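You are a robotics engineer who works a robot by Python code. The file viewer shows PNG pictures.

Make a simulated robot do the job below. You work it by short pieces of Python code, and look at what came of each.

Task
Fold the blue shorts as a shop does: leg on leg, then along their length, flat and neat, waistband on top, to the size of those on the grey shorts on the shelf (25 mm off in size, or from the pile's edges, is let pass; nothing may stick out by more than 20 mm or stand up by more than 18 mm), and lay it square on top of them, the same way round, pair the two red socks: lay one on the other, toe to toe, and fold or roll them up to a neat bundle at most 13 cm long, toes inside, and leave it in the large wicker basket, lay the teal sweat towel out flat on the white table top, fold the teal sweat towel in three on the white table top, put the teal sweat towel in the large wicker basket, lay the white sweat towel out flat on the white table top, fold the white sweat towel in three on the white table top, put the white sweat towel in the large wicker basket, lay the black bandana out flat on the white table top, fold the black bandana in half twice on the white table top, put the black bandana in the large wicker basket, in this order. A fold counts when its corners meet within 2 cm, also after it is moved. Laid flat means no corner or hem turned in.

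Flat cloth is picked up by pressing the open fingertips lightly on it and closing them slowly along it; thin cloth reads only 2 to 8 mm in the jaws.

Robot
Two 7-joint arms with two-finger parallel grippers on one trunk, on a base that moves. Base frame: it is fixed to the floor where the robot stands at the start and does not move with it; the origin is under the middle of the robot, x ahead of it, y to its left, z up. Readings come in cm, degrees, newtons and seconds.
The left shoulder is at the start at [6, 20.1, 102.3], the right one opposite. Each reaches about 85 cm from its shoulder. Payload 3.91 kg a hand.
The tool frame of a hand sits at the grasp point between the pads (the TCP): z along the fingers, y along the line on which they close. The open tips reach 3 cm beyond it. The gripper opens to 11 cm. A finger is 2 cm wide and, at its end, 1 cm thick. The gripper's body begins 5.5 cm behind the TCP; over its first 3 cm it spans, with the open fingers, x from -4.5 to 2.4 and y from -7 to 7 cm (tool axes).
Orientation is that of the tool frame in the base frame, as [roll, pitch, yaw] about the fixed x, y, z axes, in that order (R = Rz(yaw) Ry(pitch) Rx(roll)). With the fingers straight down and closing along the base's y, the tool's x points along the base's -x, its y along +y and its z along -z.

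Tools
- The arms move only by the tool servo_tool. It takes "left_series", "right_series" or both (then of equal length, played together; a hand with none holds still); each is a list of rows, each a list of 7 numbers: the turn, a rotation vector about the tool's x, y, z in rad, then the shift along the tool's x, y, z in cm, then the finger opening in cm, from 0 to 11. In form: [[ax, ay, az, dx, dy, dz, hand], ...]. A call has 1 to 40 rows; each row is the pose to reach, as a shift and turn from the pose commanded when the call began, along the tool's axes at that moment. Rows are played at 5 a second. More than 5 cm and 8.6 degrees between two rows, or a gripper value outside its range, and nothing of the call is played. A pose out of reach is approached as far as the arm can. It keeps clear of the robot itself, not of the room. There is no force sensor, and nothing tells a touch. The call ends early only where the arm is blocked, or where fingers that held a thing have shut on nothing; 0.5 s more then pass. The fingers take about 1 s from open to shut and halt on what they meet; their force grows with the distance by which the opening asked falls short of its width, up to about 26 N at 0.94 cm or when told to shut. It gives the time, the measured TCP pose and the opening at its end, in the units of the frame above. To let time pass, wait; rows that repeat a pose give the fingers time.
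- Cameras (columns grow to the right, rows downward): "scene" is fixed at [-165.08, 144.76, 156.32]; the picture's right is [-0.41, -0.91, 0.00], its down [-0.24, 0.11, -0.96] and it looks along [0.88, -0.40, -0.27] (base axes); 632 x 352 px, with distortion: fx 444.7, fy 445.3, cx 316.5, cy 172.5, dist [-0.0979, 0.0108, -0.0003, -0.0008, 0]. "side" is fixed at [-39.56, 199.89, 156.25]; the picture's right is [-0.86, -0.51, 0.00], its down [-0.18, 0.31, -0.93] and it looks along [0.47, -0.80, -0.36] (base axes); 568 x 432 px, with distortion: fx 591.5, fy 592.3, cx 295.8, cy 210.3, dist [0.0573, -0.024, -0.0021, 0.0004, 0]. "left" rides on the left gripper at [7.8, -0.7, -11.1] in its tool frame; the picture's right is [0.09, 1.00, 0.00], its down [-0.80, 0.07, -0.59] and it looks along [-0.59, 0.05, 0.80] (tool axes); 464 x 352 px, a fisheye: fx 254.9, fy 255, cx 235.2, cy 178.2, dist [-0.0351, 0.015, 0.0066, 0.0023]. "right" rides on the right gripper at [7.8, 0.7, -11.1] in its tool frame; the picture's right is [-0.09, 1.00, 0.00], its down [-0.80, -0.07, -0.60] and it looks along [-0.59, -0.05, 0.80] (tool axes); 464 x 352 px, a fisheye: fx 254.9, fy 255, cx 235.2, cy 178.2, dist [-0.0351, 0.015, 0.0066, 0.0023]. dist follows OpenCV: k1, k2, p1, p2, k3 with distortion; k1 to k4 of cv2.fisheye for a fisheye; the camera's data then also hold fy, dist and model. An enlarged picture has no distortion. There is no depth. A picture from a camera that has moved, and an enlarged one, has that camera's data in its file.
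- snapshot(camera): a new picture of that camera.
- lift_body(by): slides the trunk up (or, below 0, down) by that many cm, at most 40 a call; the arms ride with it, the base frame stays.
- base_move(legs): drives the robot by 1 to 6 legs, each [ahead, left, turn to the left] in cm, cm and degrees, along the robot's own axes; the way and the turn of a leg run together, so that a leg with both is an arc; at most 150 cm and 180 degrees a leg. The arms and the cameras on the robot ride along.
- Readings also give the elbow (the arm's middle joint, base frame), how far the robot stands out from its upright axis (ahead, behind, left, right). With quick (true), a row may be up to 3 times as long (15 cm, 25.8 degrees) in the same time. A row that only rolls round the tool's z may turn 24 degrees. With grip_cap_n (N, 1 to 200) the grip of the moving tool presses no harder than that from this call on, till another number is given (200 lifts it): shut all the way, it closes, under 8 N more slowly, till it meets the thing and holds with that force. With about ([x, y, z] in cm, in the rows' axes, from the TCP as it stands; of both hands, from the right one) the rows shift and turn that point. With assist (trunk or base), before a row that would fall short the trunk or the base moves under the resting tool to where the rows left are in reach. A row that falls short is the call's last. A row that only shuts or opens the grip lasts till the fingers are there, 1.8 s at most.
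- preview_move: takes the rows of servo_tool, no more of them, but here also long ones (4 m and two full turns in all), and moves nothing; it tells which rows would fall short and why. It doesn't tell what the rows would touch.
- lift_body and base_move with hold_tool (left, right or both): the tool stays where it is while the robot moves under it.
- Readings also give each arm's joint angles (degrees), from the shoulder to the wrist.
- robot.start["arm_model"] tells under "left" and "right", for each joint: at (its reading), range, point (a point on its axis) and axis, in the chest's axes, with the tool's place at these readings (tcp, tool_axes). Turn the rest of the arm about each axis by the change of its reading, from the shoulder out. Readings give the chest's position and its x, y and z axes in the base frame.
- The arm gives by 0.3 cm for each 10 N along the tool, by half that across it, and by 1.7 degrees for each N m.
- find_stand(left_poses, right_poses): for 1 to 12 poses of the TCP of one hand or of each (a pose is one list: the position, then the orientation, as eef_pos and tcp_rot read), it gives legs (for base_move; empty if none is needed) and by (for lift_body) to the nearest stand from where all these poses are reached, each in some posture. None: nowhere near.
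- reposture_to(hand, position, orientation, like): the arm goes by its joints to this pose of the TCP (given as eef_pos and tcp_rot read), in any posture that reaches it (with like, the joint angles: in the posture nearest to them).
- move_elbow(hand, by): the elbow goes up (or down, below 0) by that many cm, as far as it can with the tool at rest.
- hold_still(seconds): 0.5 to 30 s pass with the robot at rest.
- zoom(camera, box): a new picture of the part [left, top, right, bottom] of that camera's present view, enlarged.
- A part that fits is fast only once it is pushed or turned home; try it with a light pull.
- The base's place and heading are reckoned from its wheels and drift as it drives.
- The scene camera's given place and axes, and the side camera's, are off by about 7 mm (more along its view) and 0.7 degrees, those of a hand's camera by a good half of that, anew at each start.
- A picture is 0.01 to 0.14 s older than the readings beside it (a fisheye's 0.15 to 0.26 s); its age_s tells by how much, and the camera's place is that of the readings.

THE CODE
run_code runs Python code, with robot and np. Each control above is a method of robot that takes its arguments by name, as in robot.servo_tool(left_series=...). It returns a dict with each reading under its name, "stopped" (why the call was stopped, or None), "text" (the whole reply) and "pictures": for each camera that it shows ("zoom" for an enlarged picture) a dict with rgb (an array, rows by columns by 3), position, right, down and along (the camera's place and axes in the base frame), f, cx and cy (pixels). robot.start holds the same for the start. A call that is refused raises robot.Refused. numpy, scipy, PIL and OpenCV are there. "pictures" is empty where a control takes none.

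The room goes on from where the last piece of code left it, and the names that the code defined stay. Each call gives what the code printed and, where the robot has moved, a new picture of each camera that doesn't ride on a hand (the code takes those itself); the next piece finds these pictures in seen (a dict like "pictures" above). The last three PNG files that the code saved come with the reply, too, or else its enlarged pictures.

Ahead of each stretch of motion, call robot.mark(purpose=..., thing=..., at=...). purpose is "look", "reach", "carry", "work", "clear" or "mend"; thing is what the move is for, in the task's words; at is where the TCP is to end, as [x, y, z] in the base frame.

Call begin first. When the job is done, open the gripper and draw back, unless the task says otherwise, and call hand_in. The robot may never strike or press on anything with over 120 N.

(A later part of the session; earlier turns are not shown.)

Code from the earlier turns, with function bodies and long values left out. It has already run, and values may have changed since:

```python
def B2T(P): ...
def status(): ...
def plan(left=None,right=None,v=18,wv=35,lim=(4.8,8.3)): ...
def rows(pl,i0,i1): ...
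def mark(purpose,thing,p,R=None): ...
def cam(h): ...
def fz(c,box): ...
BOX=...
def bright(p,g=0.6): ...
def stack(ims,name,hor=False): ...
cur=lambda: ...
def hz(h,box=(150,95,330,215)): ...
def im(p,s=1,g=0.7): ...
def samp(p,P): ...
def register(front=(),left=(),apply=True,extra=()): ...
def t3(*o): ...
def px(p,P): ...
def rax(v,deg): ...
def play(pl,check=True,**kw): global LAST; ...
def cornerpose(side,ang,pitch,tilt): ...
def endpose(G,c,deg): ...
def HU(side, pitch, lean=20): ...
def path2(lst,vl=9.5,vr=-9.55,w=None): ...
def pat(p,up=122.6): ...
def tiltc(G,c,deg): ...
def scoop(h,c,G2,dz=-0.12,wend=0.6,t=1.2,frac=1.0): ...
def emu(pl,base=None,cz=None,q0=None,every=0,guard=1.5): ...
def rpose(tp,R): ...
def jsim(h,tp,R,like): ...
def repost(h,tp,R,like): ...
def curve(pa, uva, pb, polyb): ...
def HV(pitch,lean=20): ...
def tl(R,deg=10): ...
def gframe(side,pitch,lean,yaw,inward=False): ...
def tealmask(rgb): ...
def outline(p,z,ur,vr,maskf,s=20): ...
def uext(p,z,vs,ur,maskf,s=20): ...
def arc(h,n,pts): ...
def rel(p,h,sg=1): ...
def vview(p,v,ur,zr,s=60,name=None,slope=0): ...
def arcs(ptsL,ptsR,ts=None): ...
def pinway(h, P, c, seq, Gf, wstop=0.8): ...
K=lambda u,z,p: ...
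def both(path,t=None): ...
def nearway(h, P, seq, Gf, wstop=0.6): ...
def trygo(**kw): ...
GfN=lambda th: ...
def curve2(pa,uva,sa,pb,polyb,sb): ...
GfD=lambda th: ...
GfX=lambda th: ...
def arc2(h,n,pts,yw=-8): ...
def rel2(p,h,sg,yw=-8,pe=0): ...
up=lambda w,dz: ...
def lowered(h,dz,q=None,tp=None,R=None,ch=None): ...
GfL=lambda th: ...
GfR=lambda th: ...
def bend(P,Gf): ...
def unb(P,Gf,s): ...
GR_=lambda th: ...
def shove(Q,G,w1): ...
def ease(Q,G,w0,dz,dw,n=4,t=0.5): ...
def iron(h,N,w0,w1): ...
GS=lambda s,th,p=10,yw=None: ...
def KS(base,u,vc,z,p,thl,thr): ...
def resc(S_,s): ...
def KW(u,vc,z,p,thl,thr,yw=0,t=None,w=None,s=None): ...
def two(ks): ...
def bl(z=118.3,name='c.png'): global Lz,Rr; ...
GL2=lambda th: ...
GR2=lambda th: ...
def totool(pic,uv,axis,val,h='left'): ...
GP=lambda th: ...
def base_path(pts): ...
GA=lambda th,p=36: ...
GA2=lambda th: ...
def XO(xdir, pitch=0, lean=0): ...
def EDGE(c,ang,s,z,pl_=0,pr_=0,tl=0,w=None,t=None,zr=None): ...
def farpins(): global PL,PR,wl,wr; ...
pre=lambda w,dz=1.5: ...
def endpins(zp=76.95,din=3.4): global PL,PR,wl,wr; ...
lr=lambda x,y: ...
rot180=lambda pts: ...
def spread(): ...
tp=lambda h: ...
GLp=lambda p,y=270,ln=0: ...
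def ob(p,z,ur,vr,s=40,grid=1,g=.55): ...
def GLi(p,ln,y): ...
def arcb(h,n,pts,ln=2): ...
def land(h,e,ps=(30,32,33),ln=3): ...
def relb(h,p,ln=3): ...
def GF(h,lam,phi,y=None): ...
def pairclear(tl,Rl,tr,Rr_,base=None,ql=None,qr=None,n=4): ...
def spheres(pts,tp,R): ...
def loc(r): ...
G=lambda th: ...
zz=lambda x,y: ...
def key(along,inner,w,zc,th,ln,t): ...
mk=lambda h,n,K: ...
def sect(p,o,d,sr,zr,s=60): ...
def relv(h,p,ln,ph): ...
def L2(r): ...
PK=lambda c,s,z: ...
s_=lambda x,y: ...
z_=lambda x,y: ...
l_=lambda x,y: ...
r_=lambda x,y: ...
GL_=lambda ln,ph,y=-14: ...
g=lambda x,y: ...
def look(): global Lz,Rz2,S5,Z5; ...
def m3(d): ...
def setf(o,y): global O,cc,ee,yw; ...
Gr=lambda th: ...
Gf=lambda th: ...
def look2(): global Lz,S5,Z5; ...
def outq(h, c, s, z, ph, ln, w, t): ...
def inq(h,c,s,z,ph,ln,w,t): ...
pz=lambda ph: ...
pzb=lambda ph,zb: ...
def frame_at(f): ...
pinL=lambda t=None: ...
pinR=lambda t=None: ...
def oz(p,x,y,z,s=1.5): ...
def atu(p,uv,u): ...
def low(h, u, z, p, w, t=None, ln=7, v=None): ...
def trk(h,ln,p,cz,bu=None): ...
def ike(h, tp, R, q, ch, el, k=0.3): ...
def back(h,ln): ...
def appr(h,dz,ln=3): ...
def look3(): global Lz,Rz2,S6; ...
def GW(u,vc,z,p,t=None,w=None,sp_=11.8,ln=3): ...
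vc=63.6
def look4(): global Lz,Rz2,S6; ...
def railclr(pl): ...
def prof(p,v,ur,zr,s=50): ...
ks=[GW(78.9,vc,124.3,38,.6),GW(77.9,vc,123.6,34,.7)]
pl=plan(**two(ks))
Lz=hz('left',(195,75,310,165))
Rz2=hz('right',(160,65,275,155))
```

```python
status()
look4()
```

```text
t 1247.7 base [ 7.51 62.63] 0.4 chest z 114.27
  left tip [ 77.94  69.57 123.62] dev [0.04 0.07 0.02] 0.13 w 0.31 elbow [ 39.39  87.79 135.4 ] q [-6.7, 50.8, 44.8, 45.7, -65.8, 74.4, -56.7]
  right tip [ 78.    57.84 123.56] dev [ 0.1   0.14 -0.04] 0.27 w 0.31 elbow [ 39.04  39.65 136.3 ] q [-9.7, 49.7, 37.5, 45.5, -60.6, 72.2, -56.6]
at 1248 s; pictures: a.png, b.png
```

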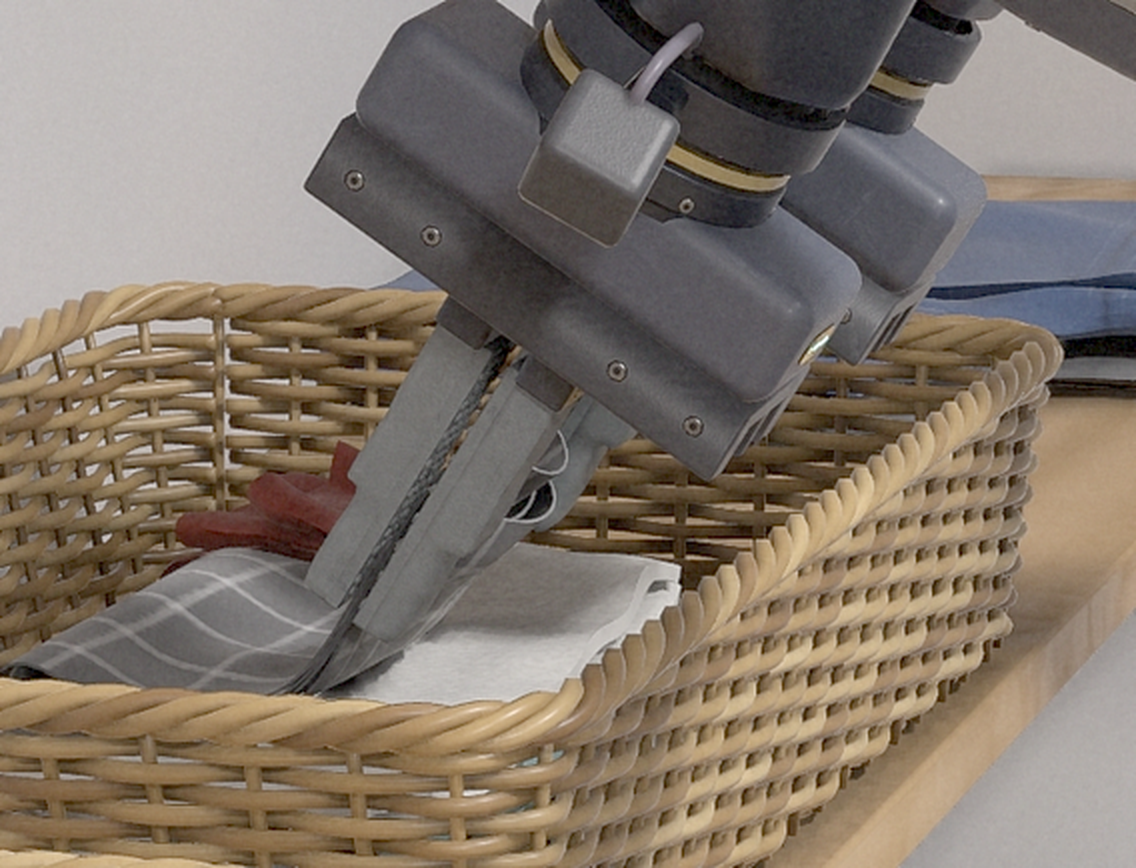

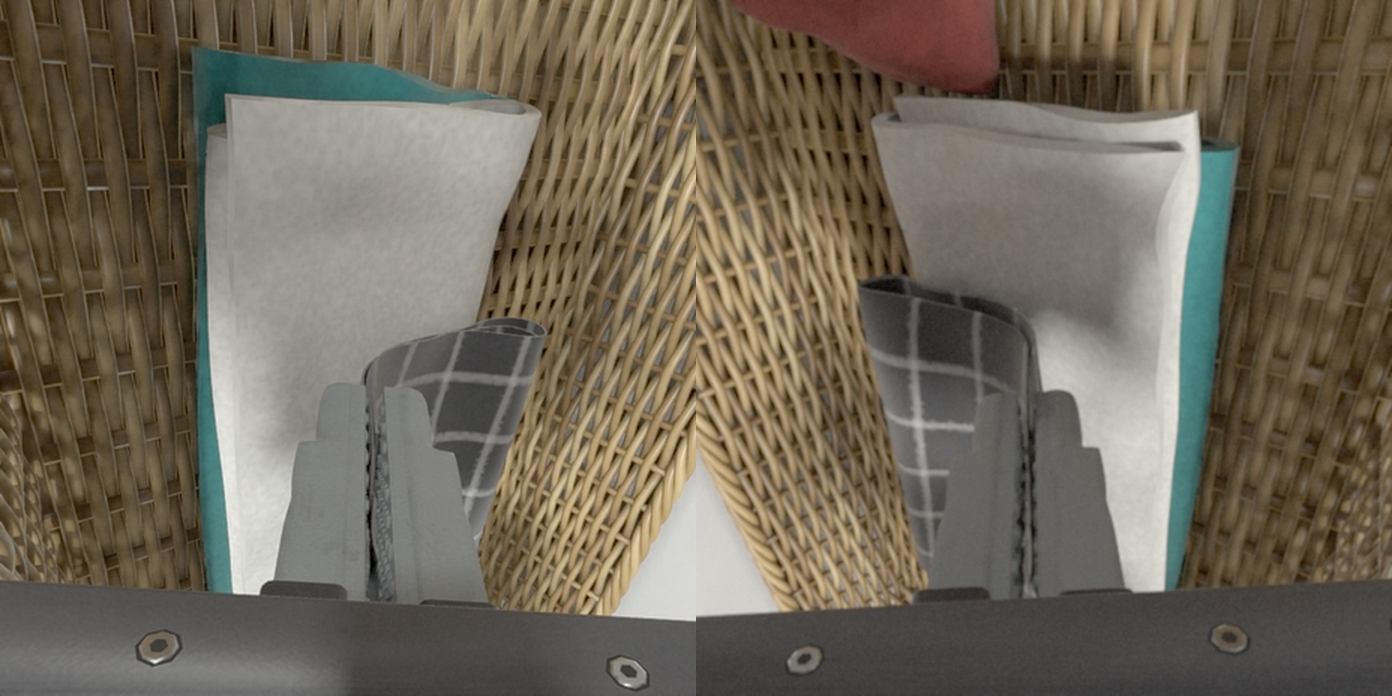

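```python
def LW(u,z,p,w,t=None): return low('left',u,z,p,w,t,3,69.5),low('right',u,z,p,w,t,3,57.7)
ks=[LW(77.7,123.4,32,2.6,0.9),LW(76.2,122.3,28,3.2,0.8),LW(74.5,121.8,26,3.2,0.8),LW(73.3,122.8,26,3.2,0.6)]
pl=plan(**two(ks),v=6)
print(railclr(pl)); emu(pl,guard=None)
print(robot.preview_move(**rows(pl,0,len(pl['left'][0])))['text'][:400])
print(BOX['bfront'])
```

```text
1.29
left rows 18 q [ -8.  51.  46.  43. -62.  83. -58.] elbow [ 40.  87. 136.] wrist [ 64.  71. 145.] err 0.02 {'bfront': 1.7}
right rows 18 q [-11.  50.  39.  43. -57.  82. -58.] elbow [ 39.  40. 136.] wrist [ 64.  56. 145.] err 0.02 {'bfront': 1.7}
arm-arm 2.9
every row is in reach
([66.8, 39, 116], [69.3, 84, 125.7])
at 1248 s; pictures: scene, side
```

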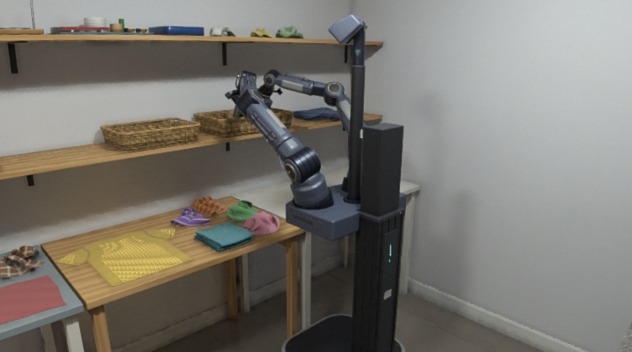

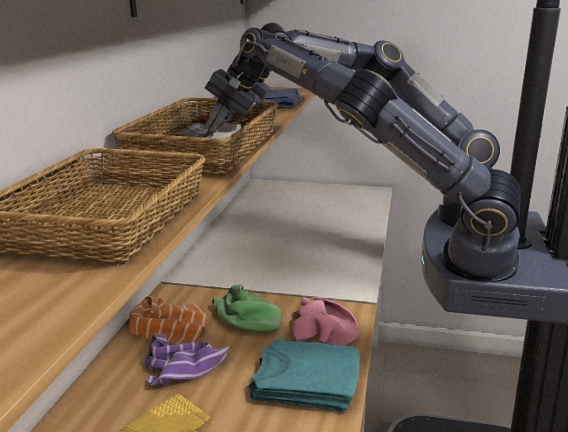

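```python
ks=[LW(77.7,123.4,32,2.6,0.9),LW(76.2,122.3,28,3.2,0.9),LW(74.5,121.8,26,3.2,0.9)]
pl=plan(**two(ks),v=6)
print(railclr(pl)); emu(pl,guard=1.2)
mark("clear","black bandana",ks[-1][0]['p'],ks[-1][0]['R'])
play(pl); status(); look4()
```

```text
1.64
left rows 16 q [ -8.  53.  45.  41. -63.  83. -59.] elbow [ 40.  87. 135.] wrist [ 66.  71. 144.] err 0.02 {'bfront': 1.6}
right rows 16 q [-11.  52.  38.  40. -57.  81. -59.] elbow [ 40.  41. 135.] wrist [ 66.  56. 144.] err 0.02 {'bfront': 1.6}
arm-arm 2.9
t 1251.2 base [ 7.51 62.63] 0.4 chest z 114.37
  left tip [ 76.02  69.5  122.47] dev [ 0.08  0.   -0.03] 0.17 w 3.22 elbow [ 40.05  86.76 134.9 ] q [-8.3, 52.8, 44.8, 40.8, -62.2, 82.6, -59.2]
  right tip [ 76.08  57.76 122.48] dev [ 0.14  0.06 -0.02] 0.26 w 3.22 elbow [ 39.96  40.57 135.4 ] q [-10.4, 52.3, 39.9, 40.1, -58.7, 81.8, -59.1]
at 1251 s; pictures: scene, side, a.png, b.png
```

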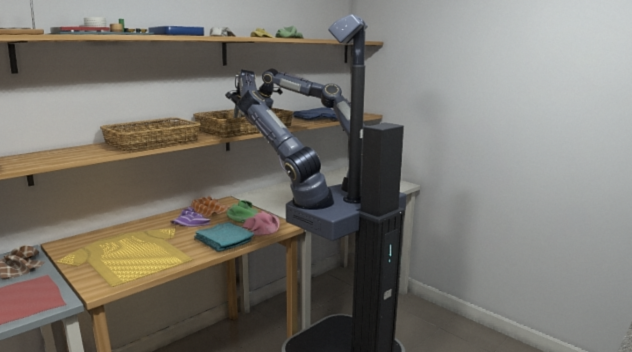

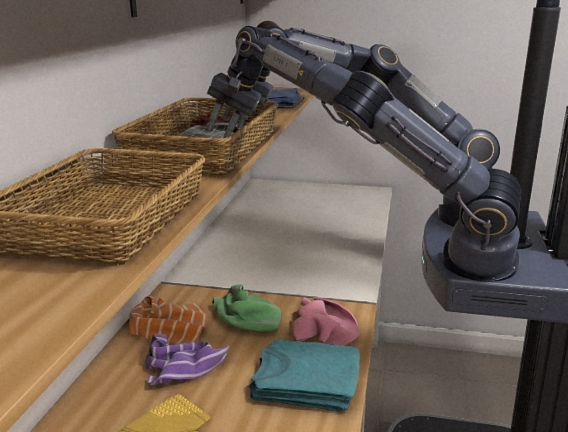

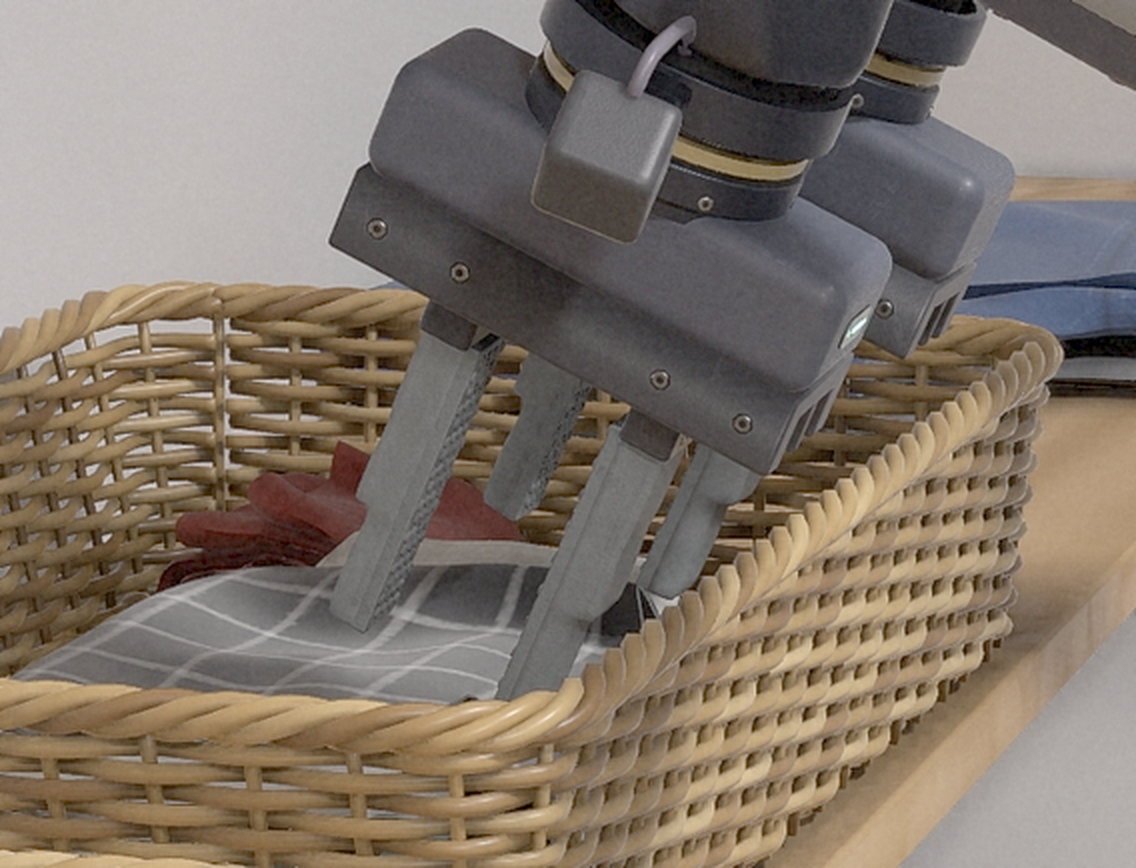

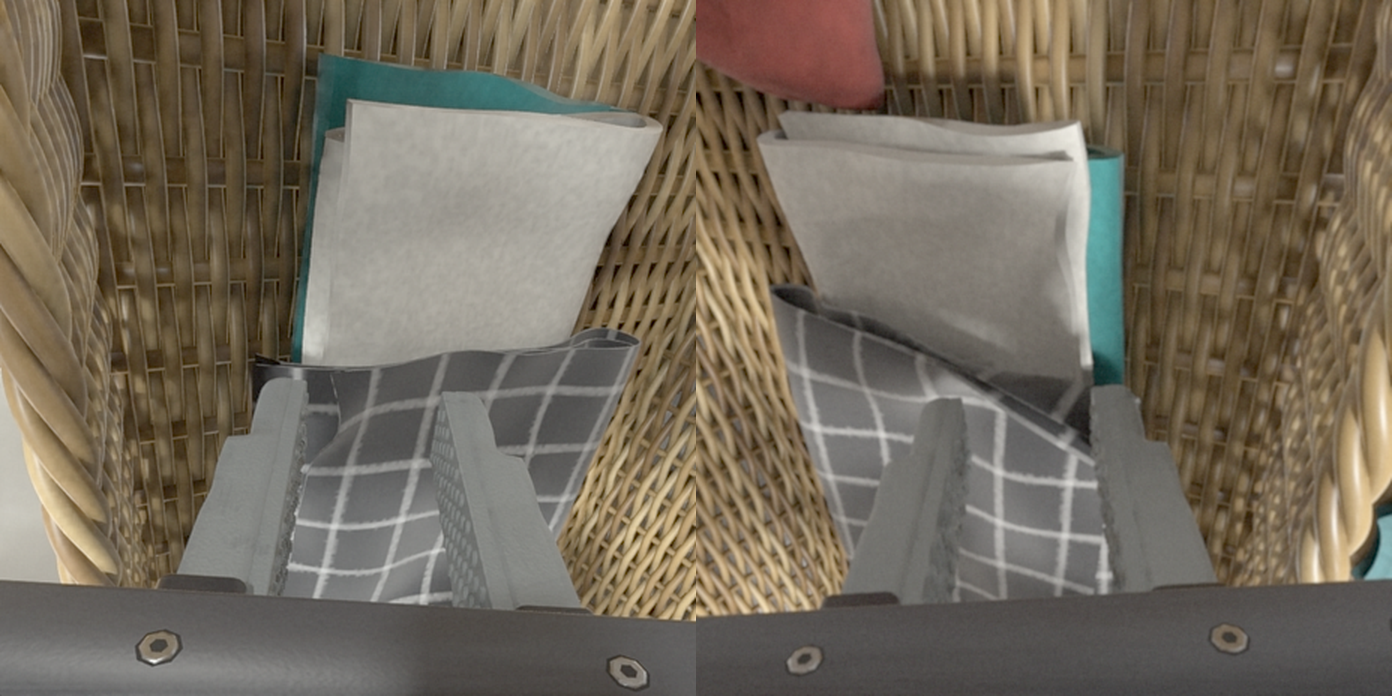

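```python
L1=hz('left',(170,130,290,220)); R1=hz('right',(190,120,310,210))
stack([im(L1,1.5,.55),im(R1,1.5,.55)],'b.png',hor=True)
S7=fz('side',[215,115,255,145]); im(S7,2,.6).save('a.png')
Lc=cam('left'); Rc=cam('right'); stack([im(Lc,1.6,.6),im(Rc,1.6,.6)],'c.png',hor=True)
```

```text
at 1251 s; pictures: b.png, a.png, c.png
```

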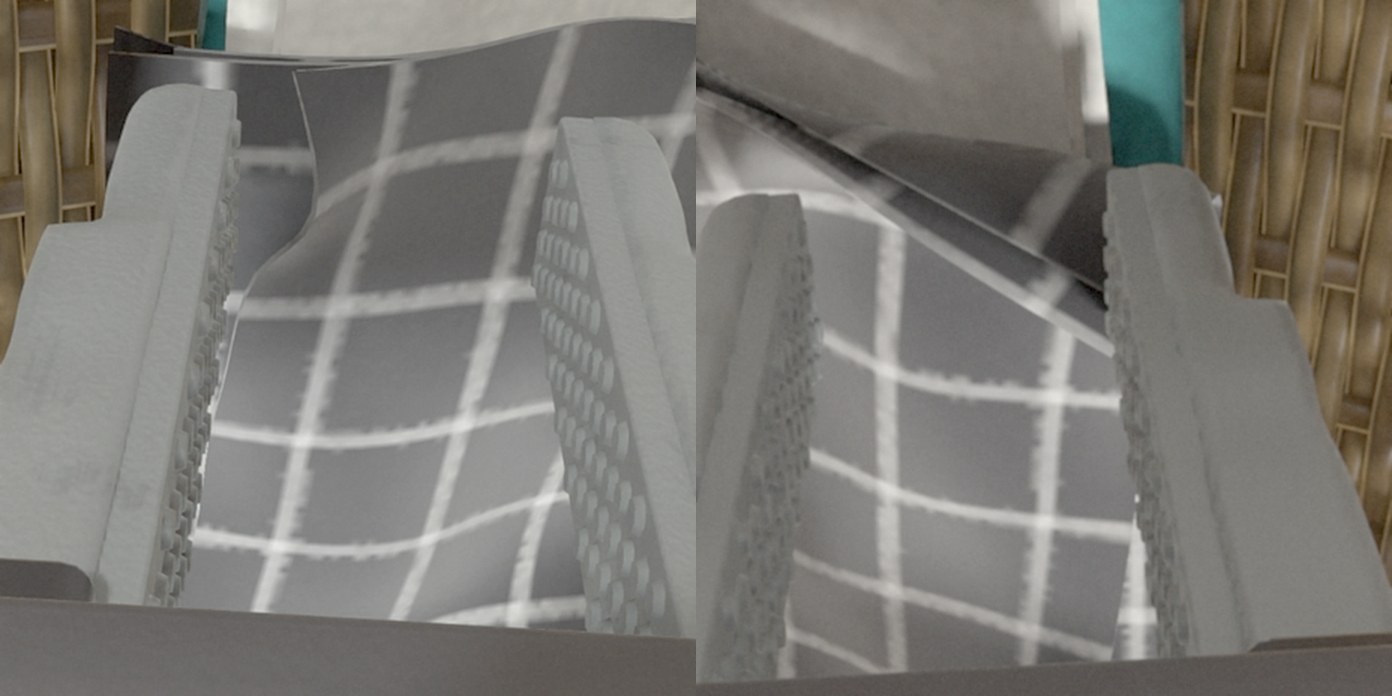

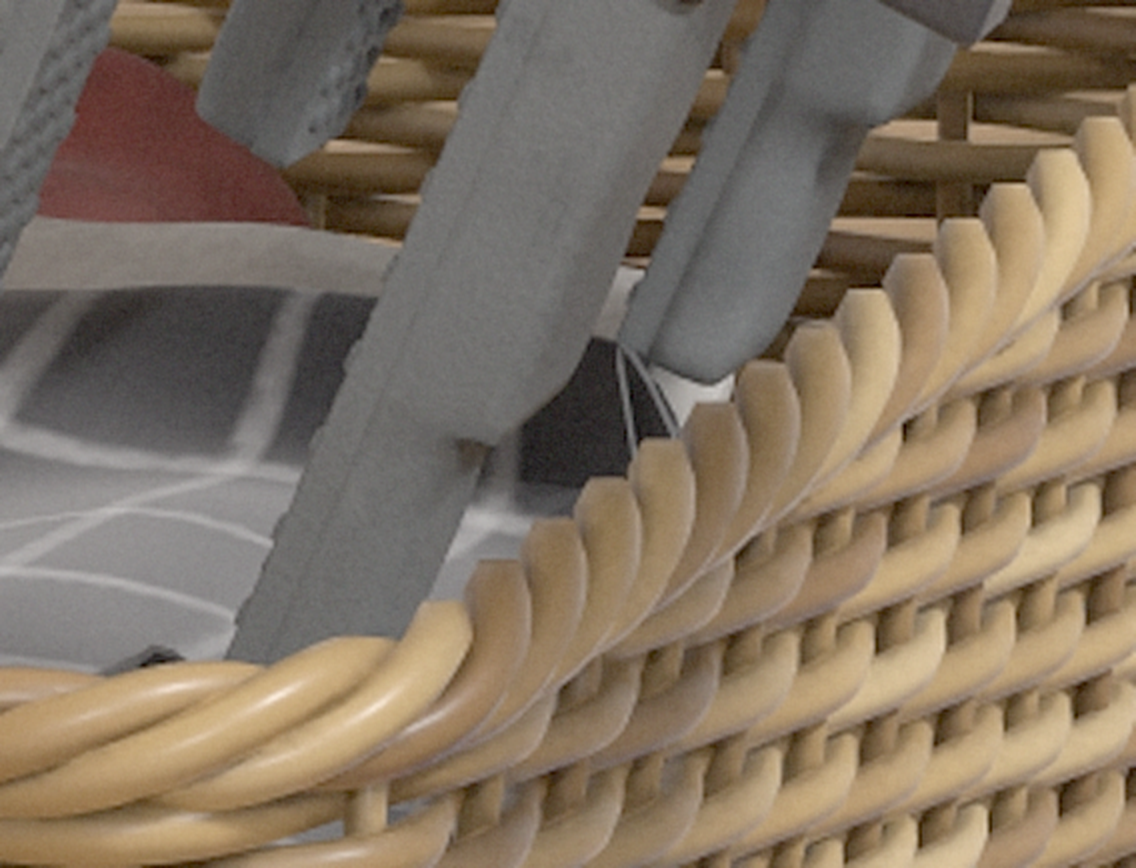

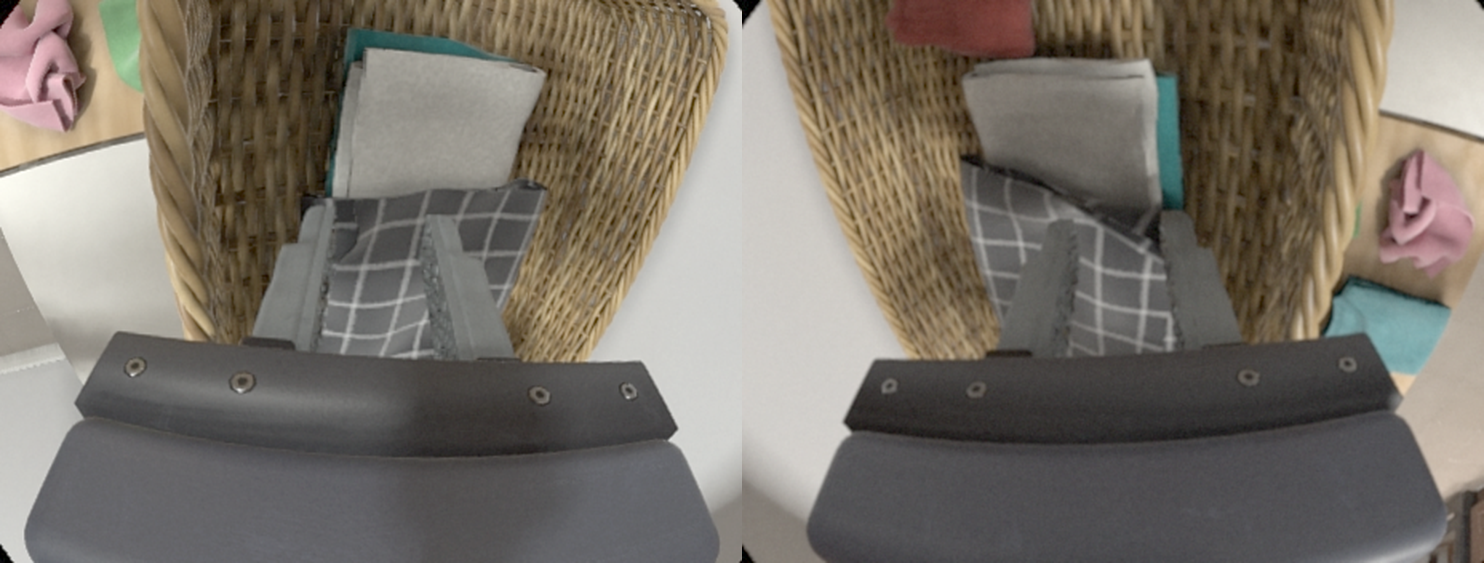

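```python
ks=[LW(73.2,122.6,26,3.2,0.8),LW(72.8,125.0,27,3.2,0.6),LW(74.0,128.5,30,3.2,0.7)]
pl=plan(**two(ks),v=8)
print(railclr(pl)); emu(pl,guard=1.2)
mark("clear","black bandana",ks[-1][0]['p'],ks[-1][0]['R'])
play(pl); status(); look4()
```

```text
0.87
left rows 13 q [-13.  51.  45.  33. -64.  87. -63.] elbow [ 39.  85. 137.] wrist [ 64.  71. 150.] err 0.03 {'upper': 4.0, 'bfront': 1.8}
right rows 13 q [-15.  50.  40.  32. -60.  86. -63.] elbow [ 39.  42. 137.] wrist [ 64.  56. 150.] err 0.03 {'upper': 4.0, 'bfront': 1.8}
arm-arm 2.9
t 1254.8 base [ 7.51 62.63] 0.4 chest z 114.27
  left tip [ 75.44  69.57 129.3 ] dev [0.05 0.07 0.  ] 0.17 w 3.22 elbow [ 38.97  84.93 136.4 ] q [-13.4, 50.8, 45.7, 32.1, -64.5, 87.5, -63.1]
  right tip [ 75.47  57.8  129.27] dev [ 0.08  0.1  -0.03] 0.35 w 3.22 elbow [ 38.8   42.46 136.9 ] q [-15.9, 50.5, 38.7, 31.0, -59.3, 86.6, -63.2]
at 1255 s; pictures: scene, side, a.png, b.png
```

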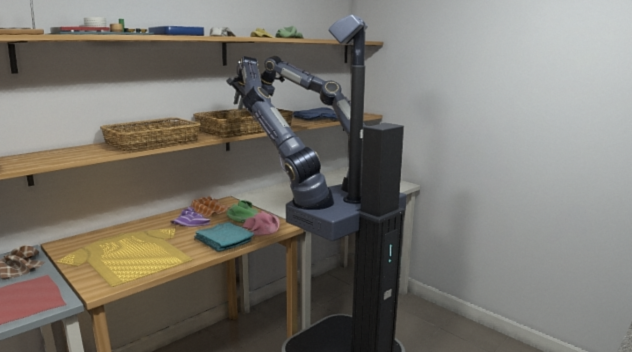

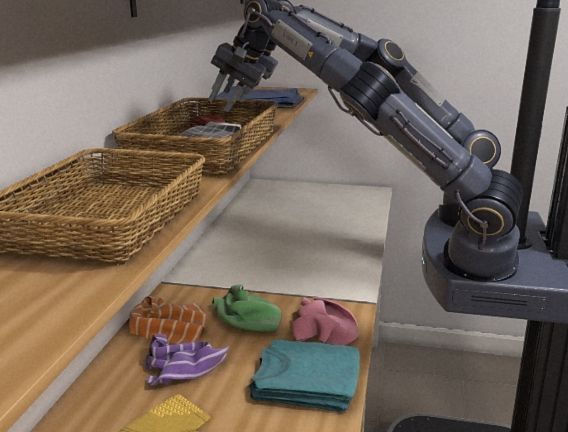

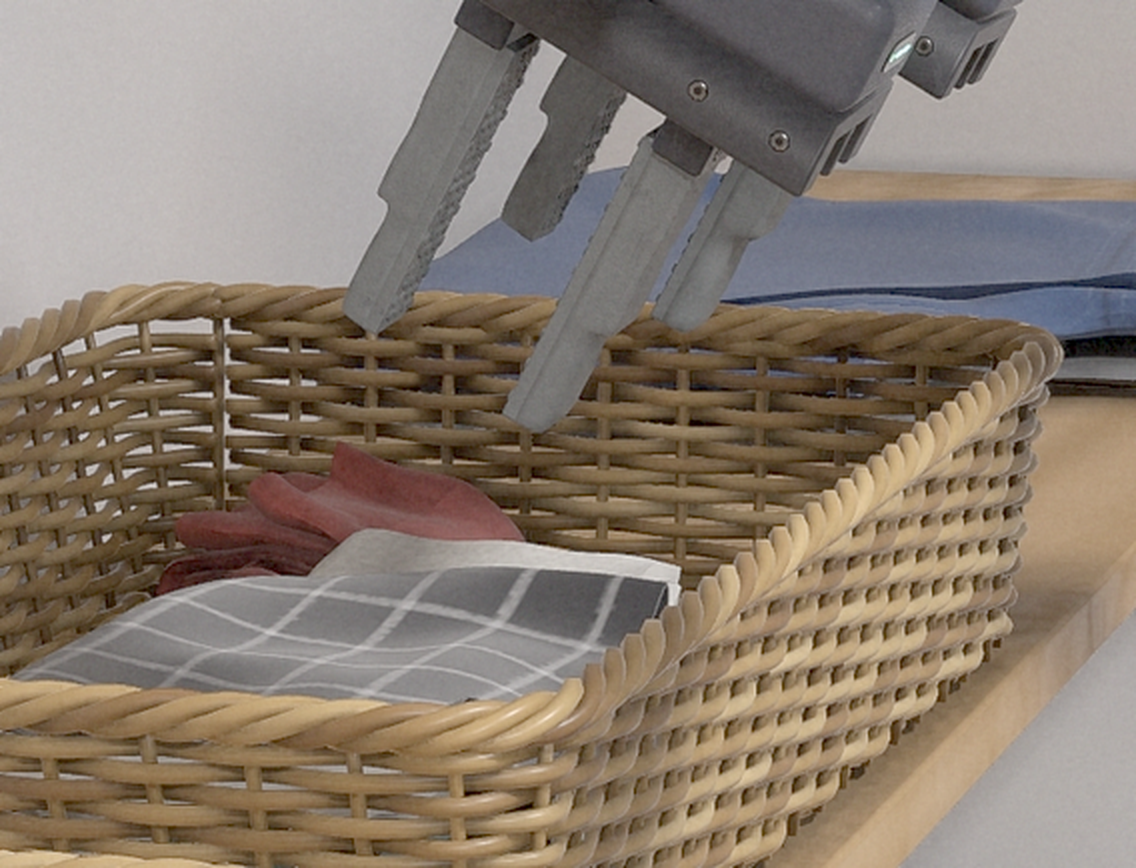

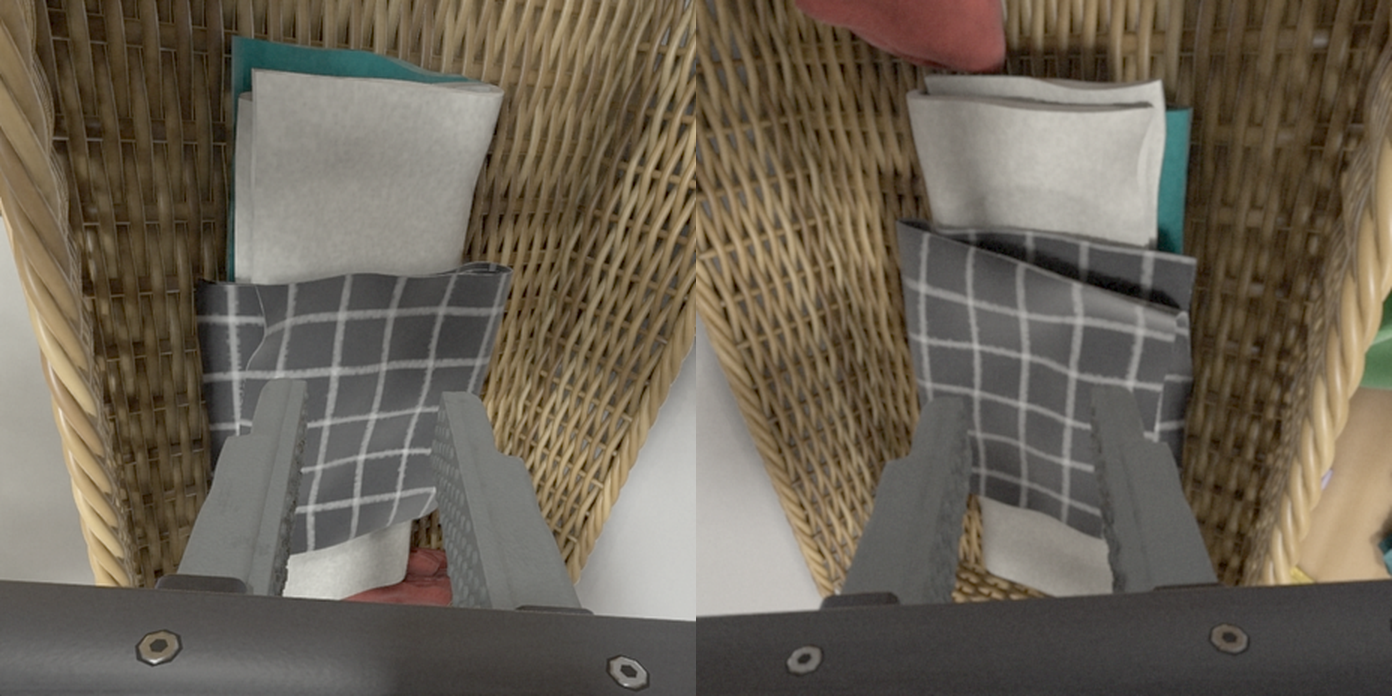

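```python
L1=hz('left',(165,120,225,165)); R1=hz('right',(250,110,310,155))
im(L1,2.5,.5).save('a.png'); im(R1,2.5,.5).save('b.png')
Lc=hz('left',(130,110,330,260)); Rc=hz('right',(140,100,340,250)); stack([im(Lc,1.6,.55),im(Rc,1.6,.55)],'c.png',hor=True)
print(L1['rgb'].shape,Lc['rgb'].shape)
```

```text
(464, 464, 3) (464, 464, 3)
at 1255 s; pictures: a.png, b.png, c.png
```

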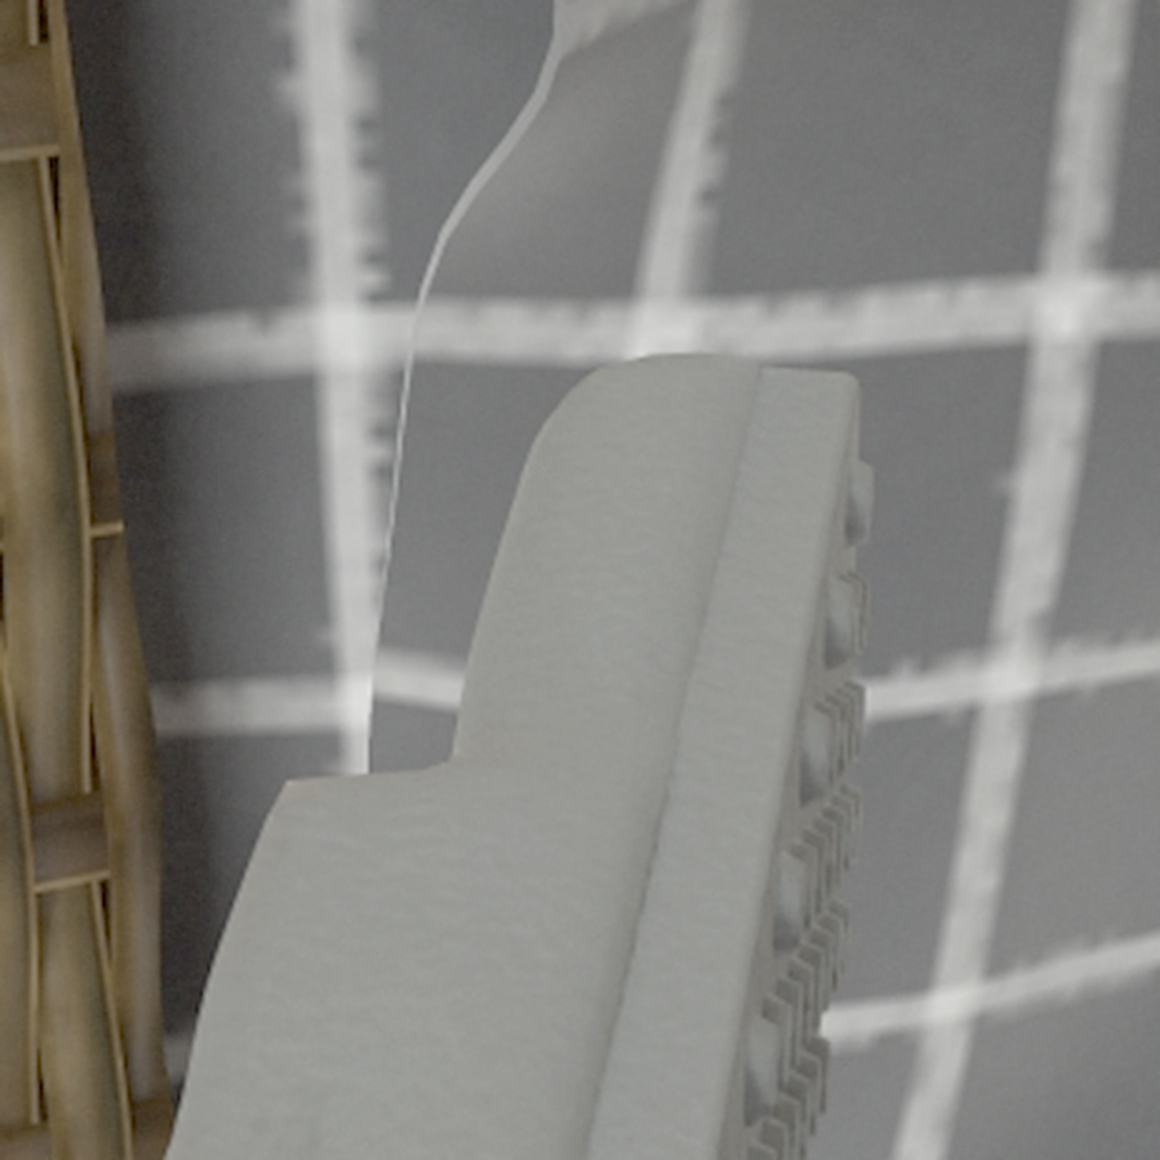

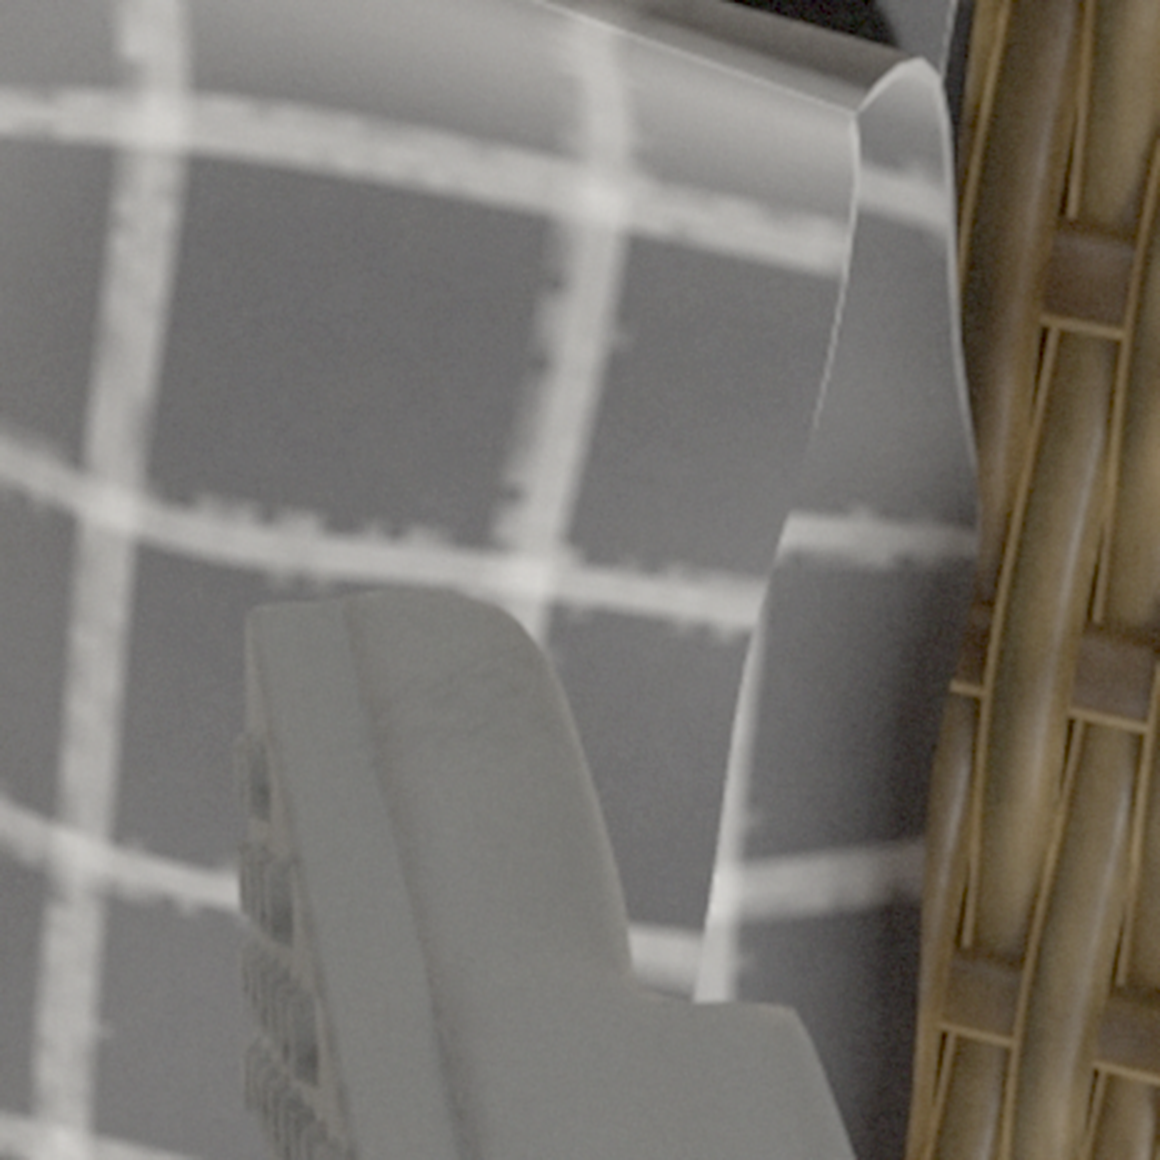

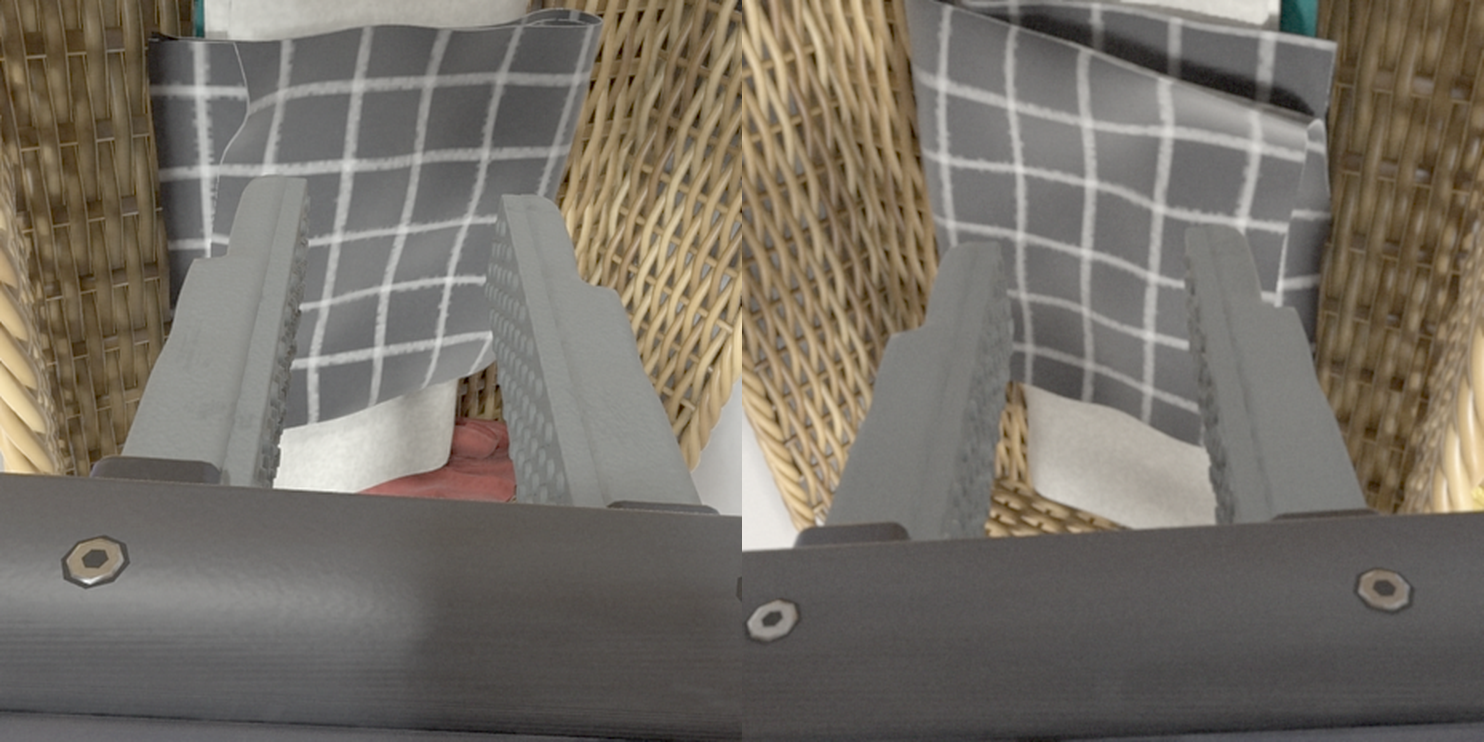

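```python
L1=hz('left',(170,100,220,140)); R1=hz('right',(255,92,305,132))
stack([im(L1,1.6,.5),im(R1,1.6,.5)],'a.png',hor=True)
Lc=hz('left',(160,90,300,220)); Rc=hz('right',(170,80,310,210)); stack([im(Lc,1.6,.55),im(Rc,1.6,.55)],'c.png',hor=True)
S7=fz('side',[215,115,255,145]); im(S7,2,.6).save('b.png')
print(B2T(L1['position']),B2T(R1['position']))
```

```text
[ 68.21  77.9  140.33] [ 68.06  49.13 140.8 ]
at 1255 s; pictures: a.png, c.png, b.png
```

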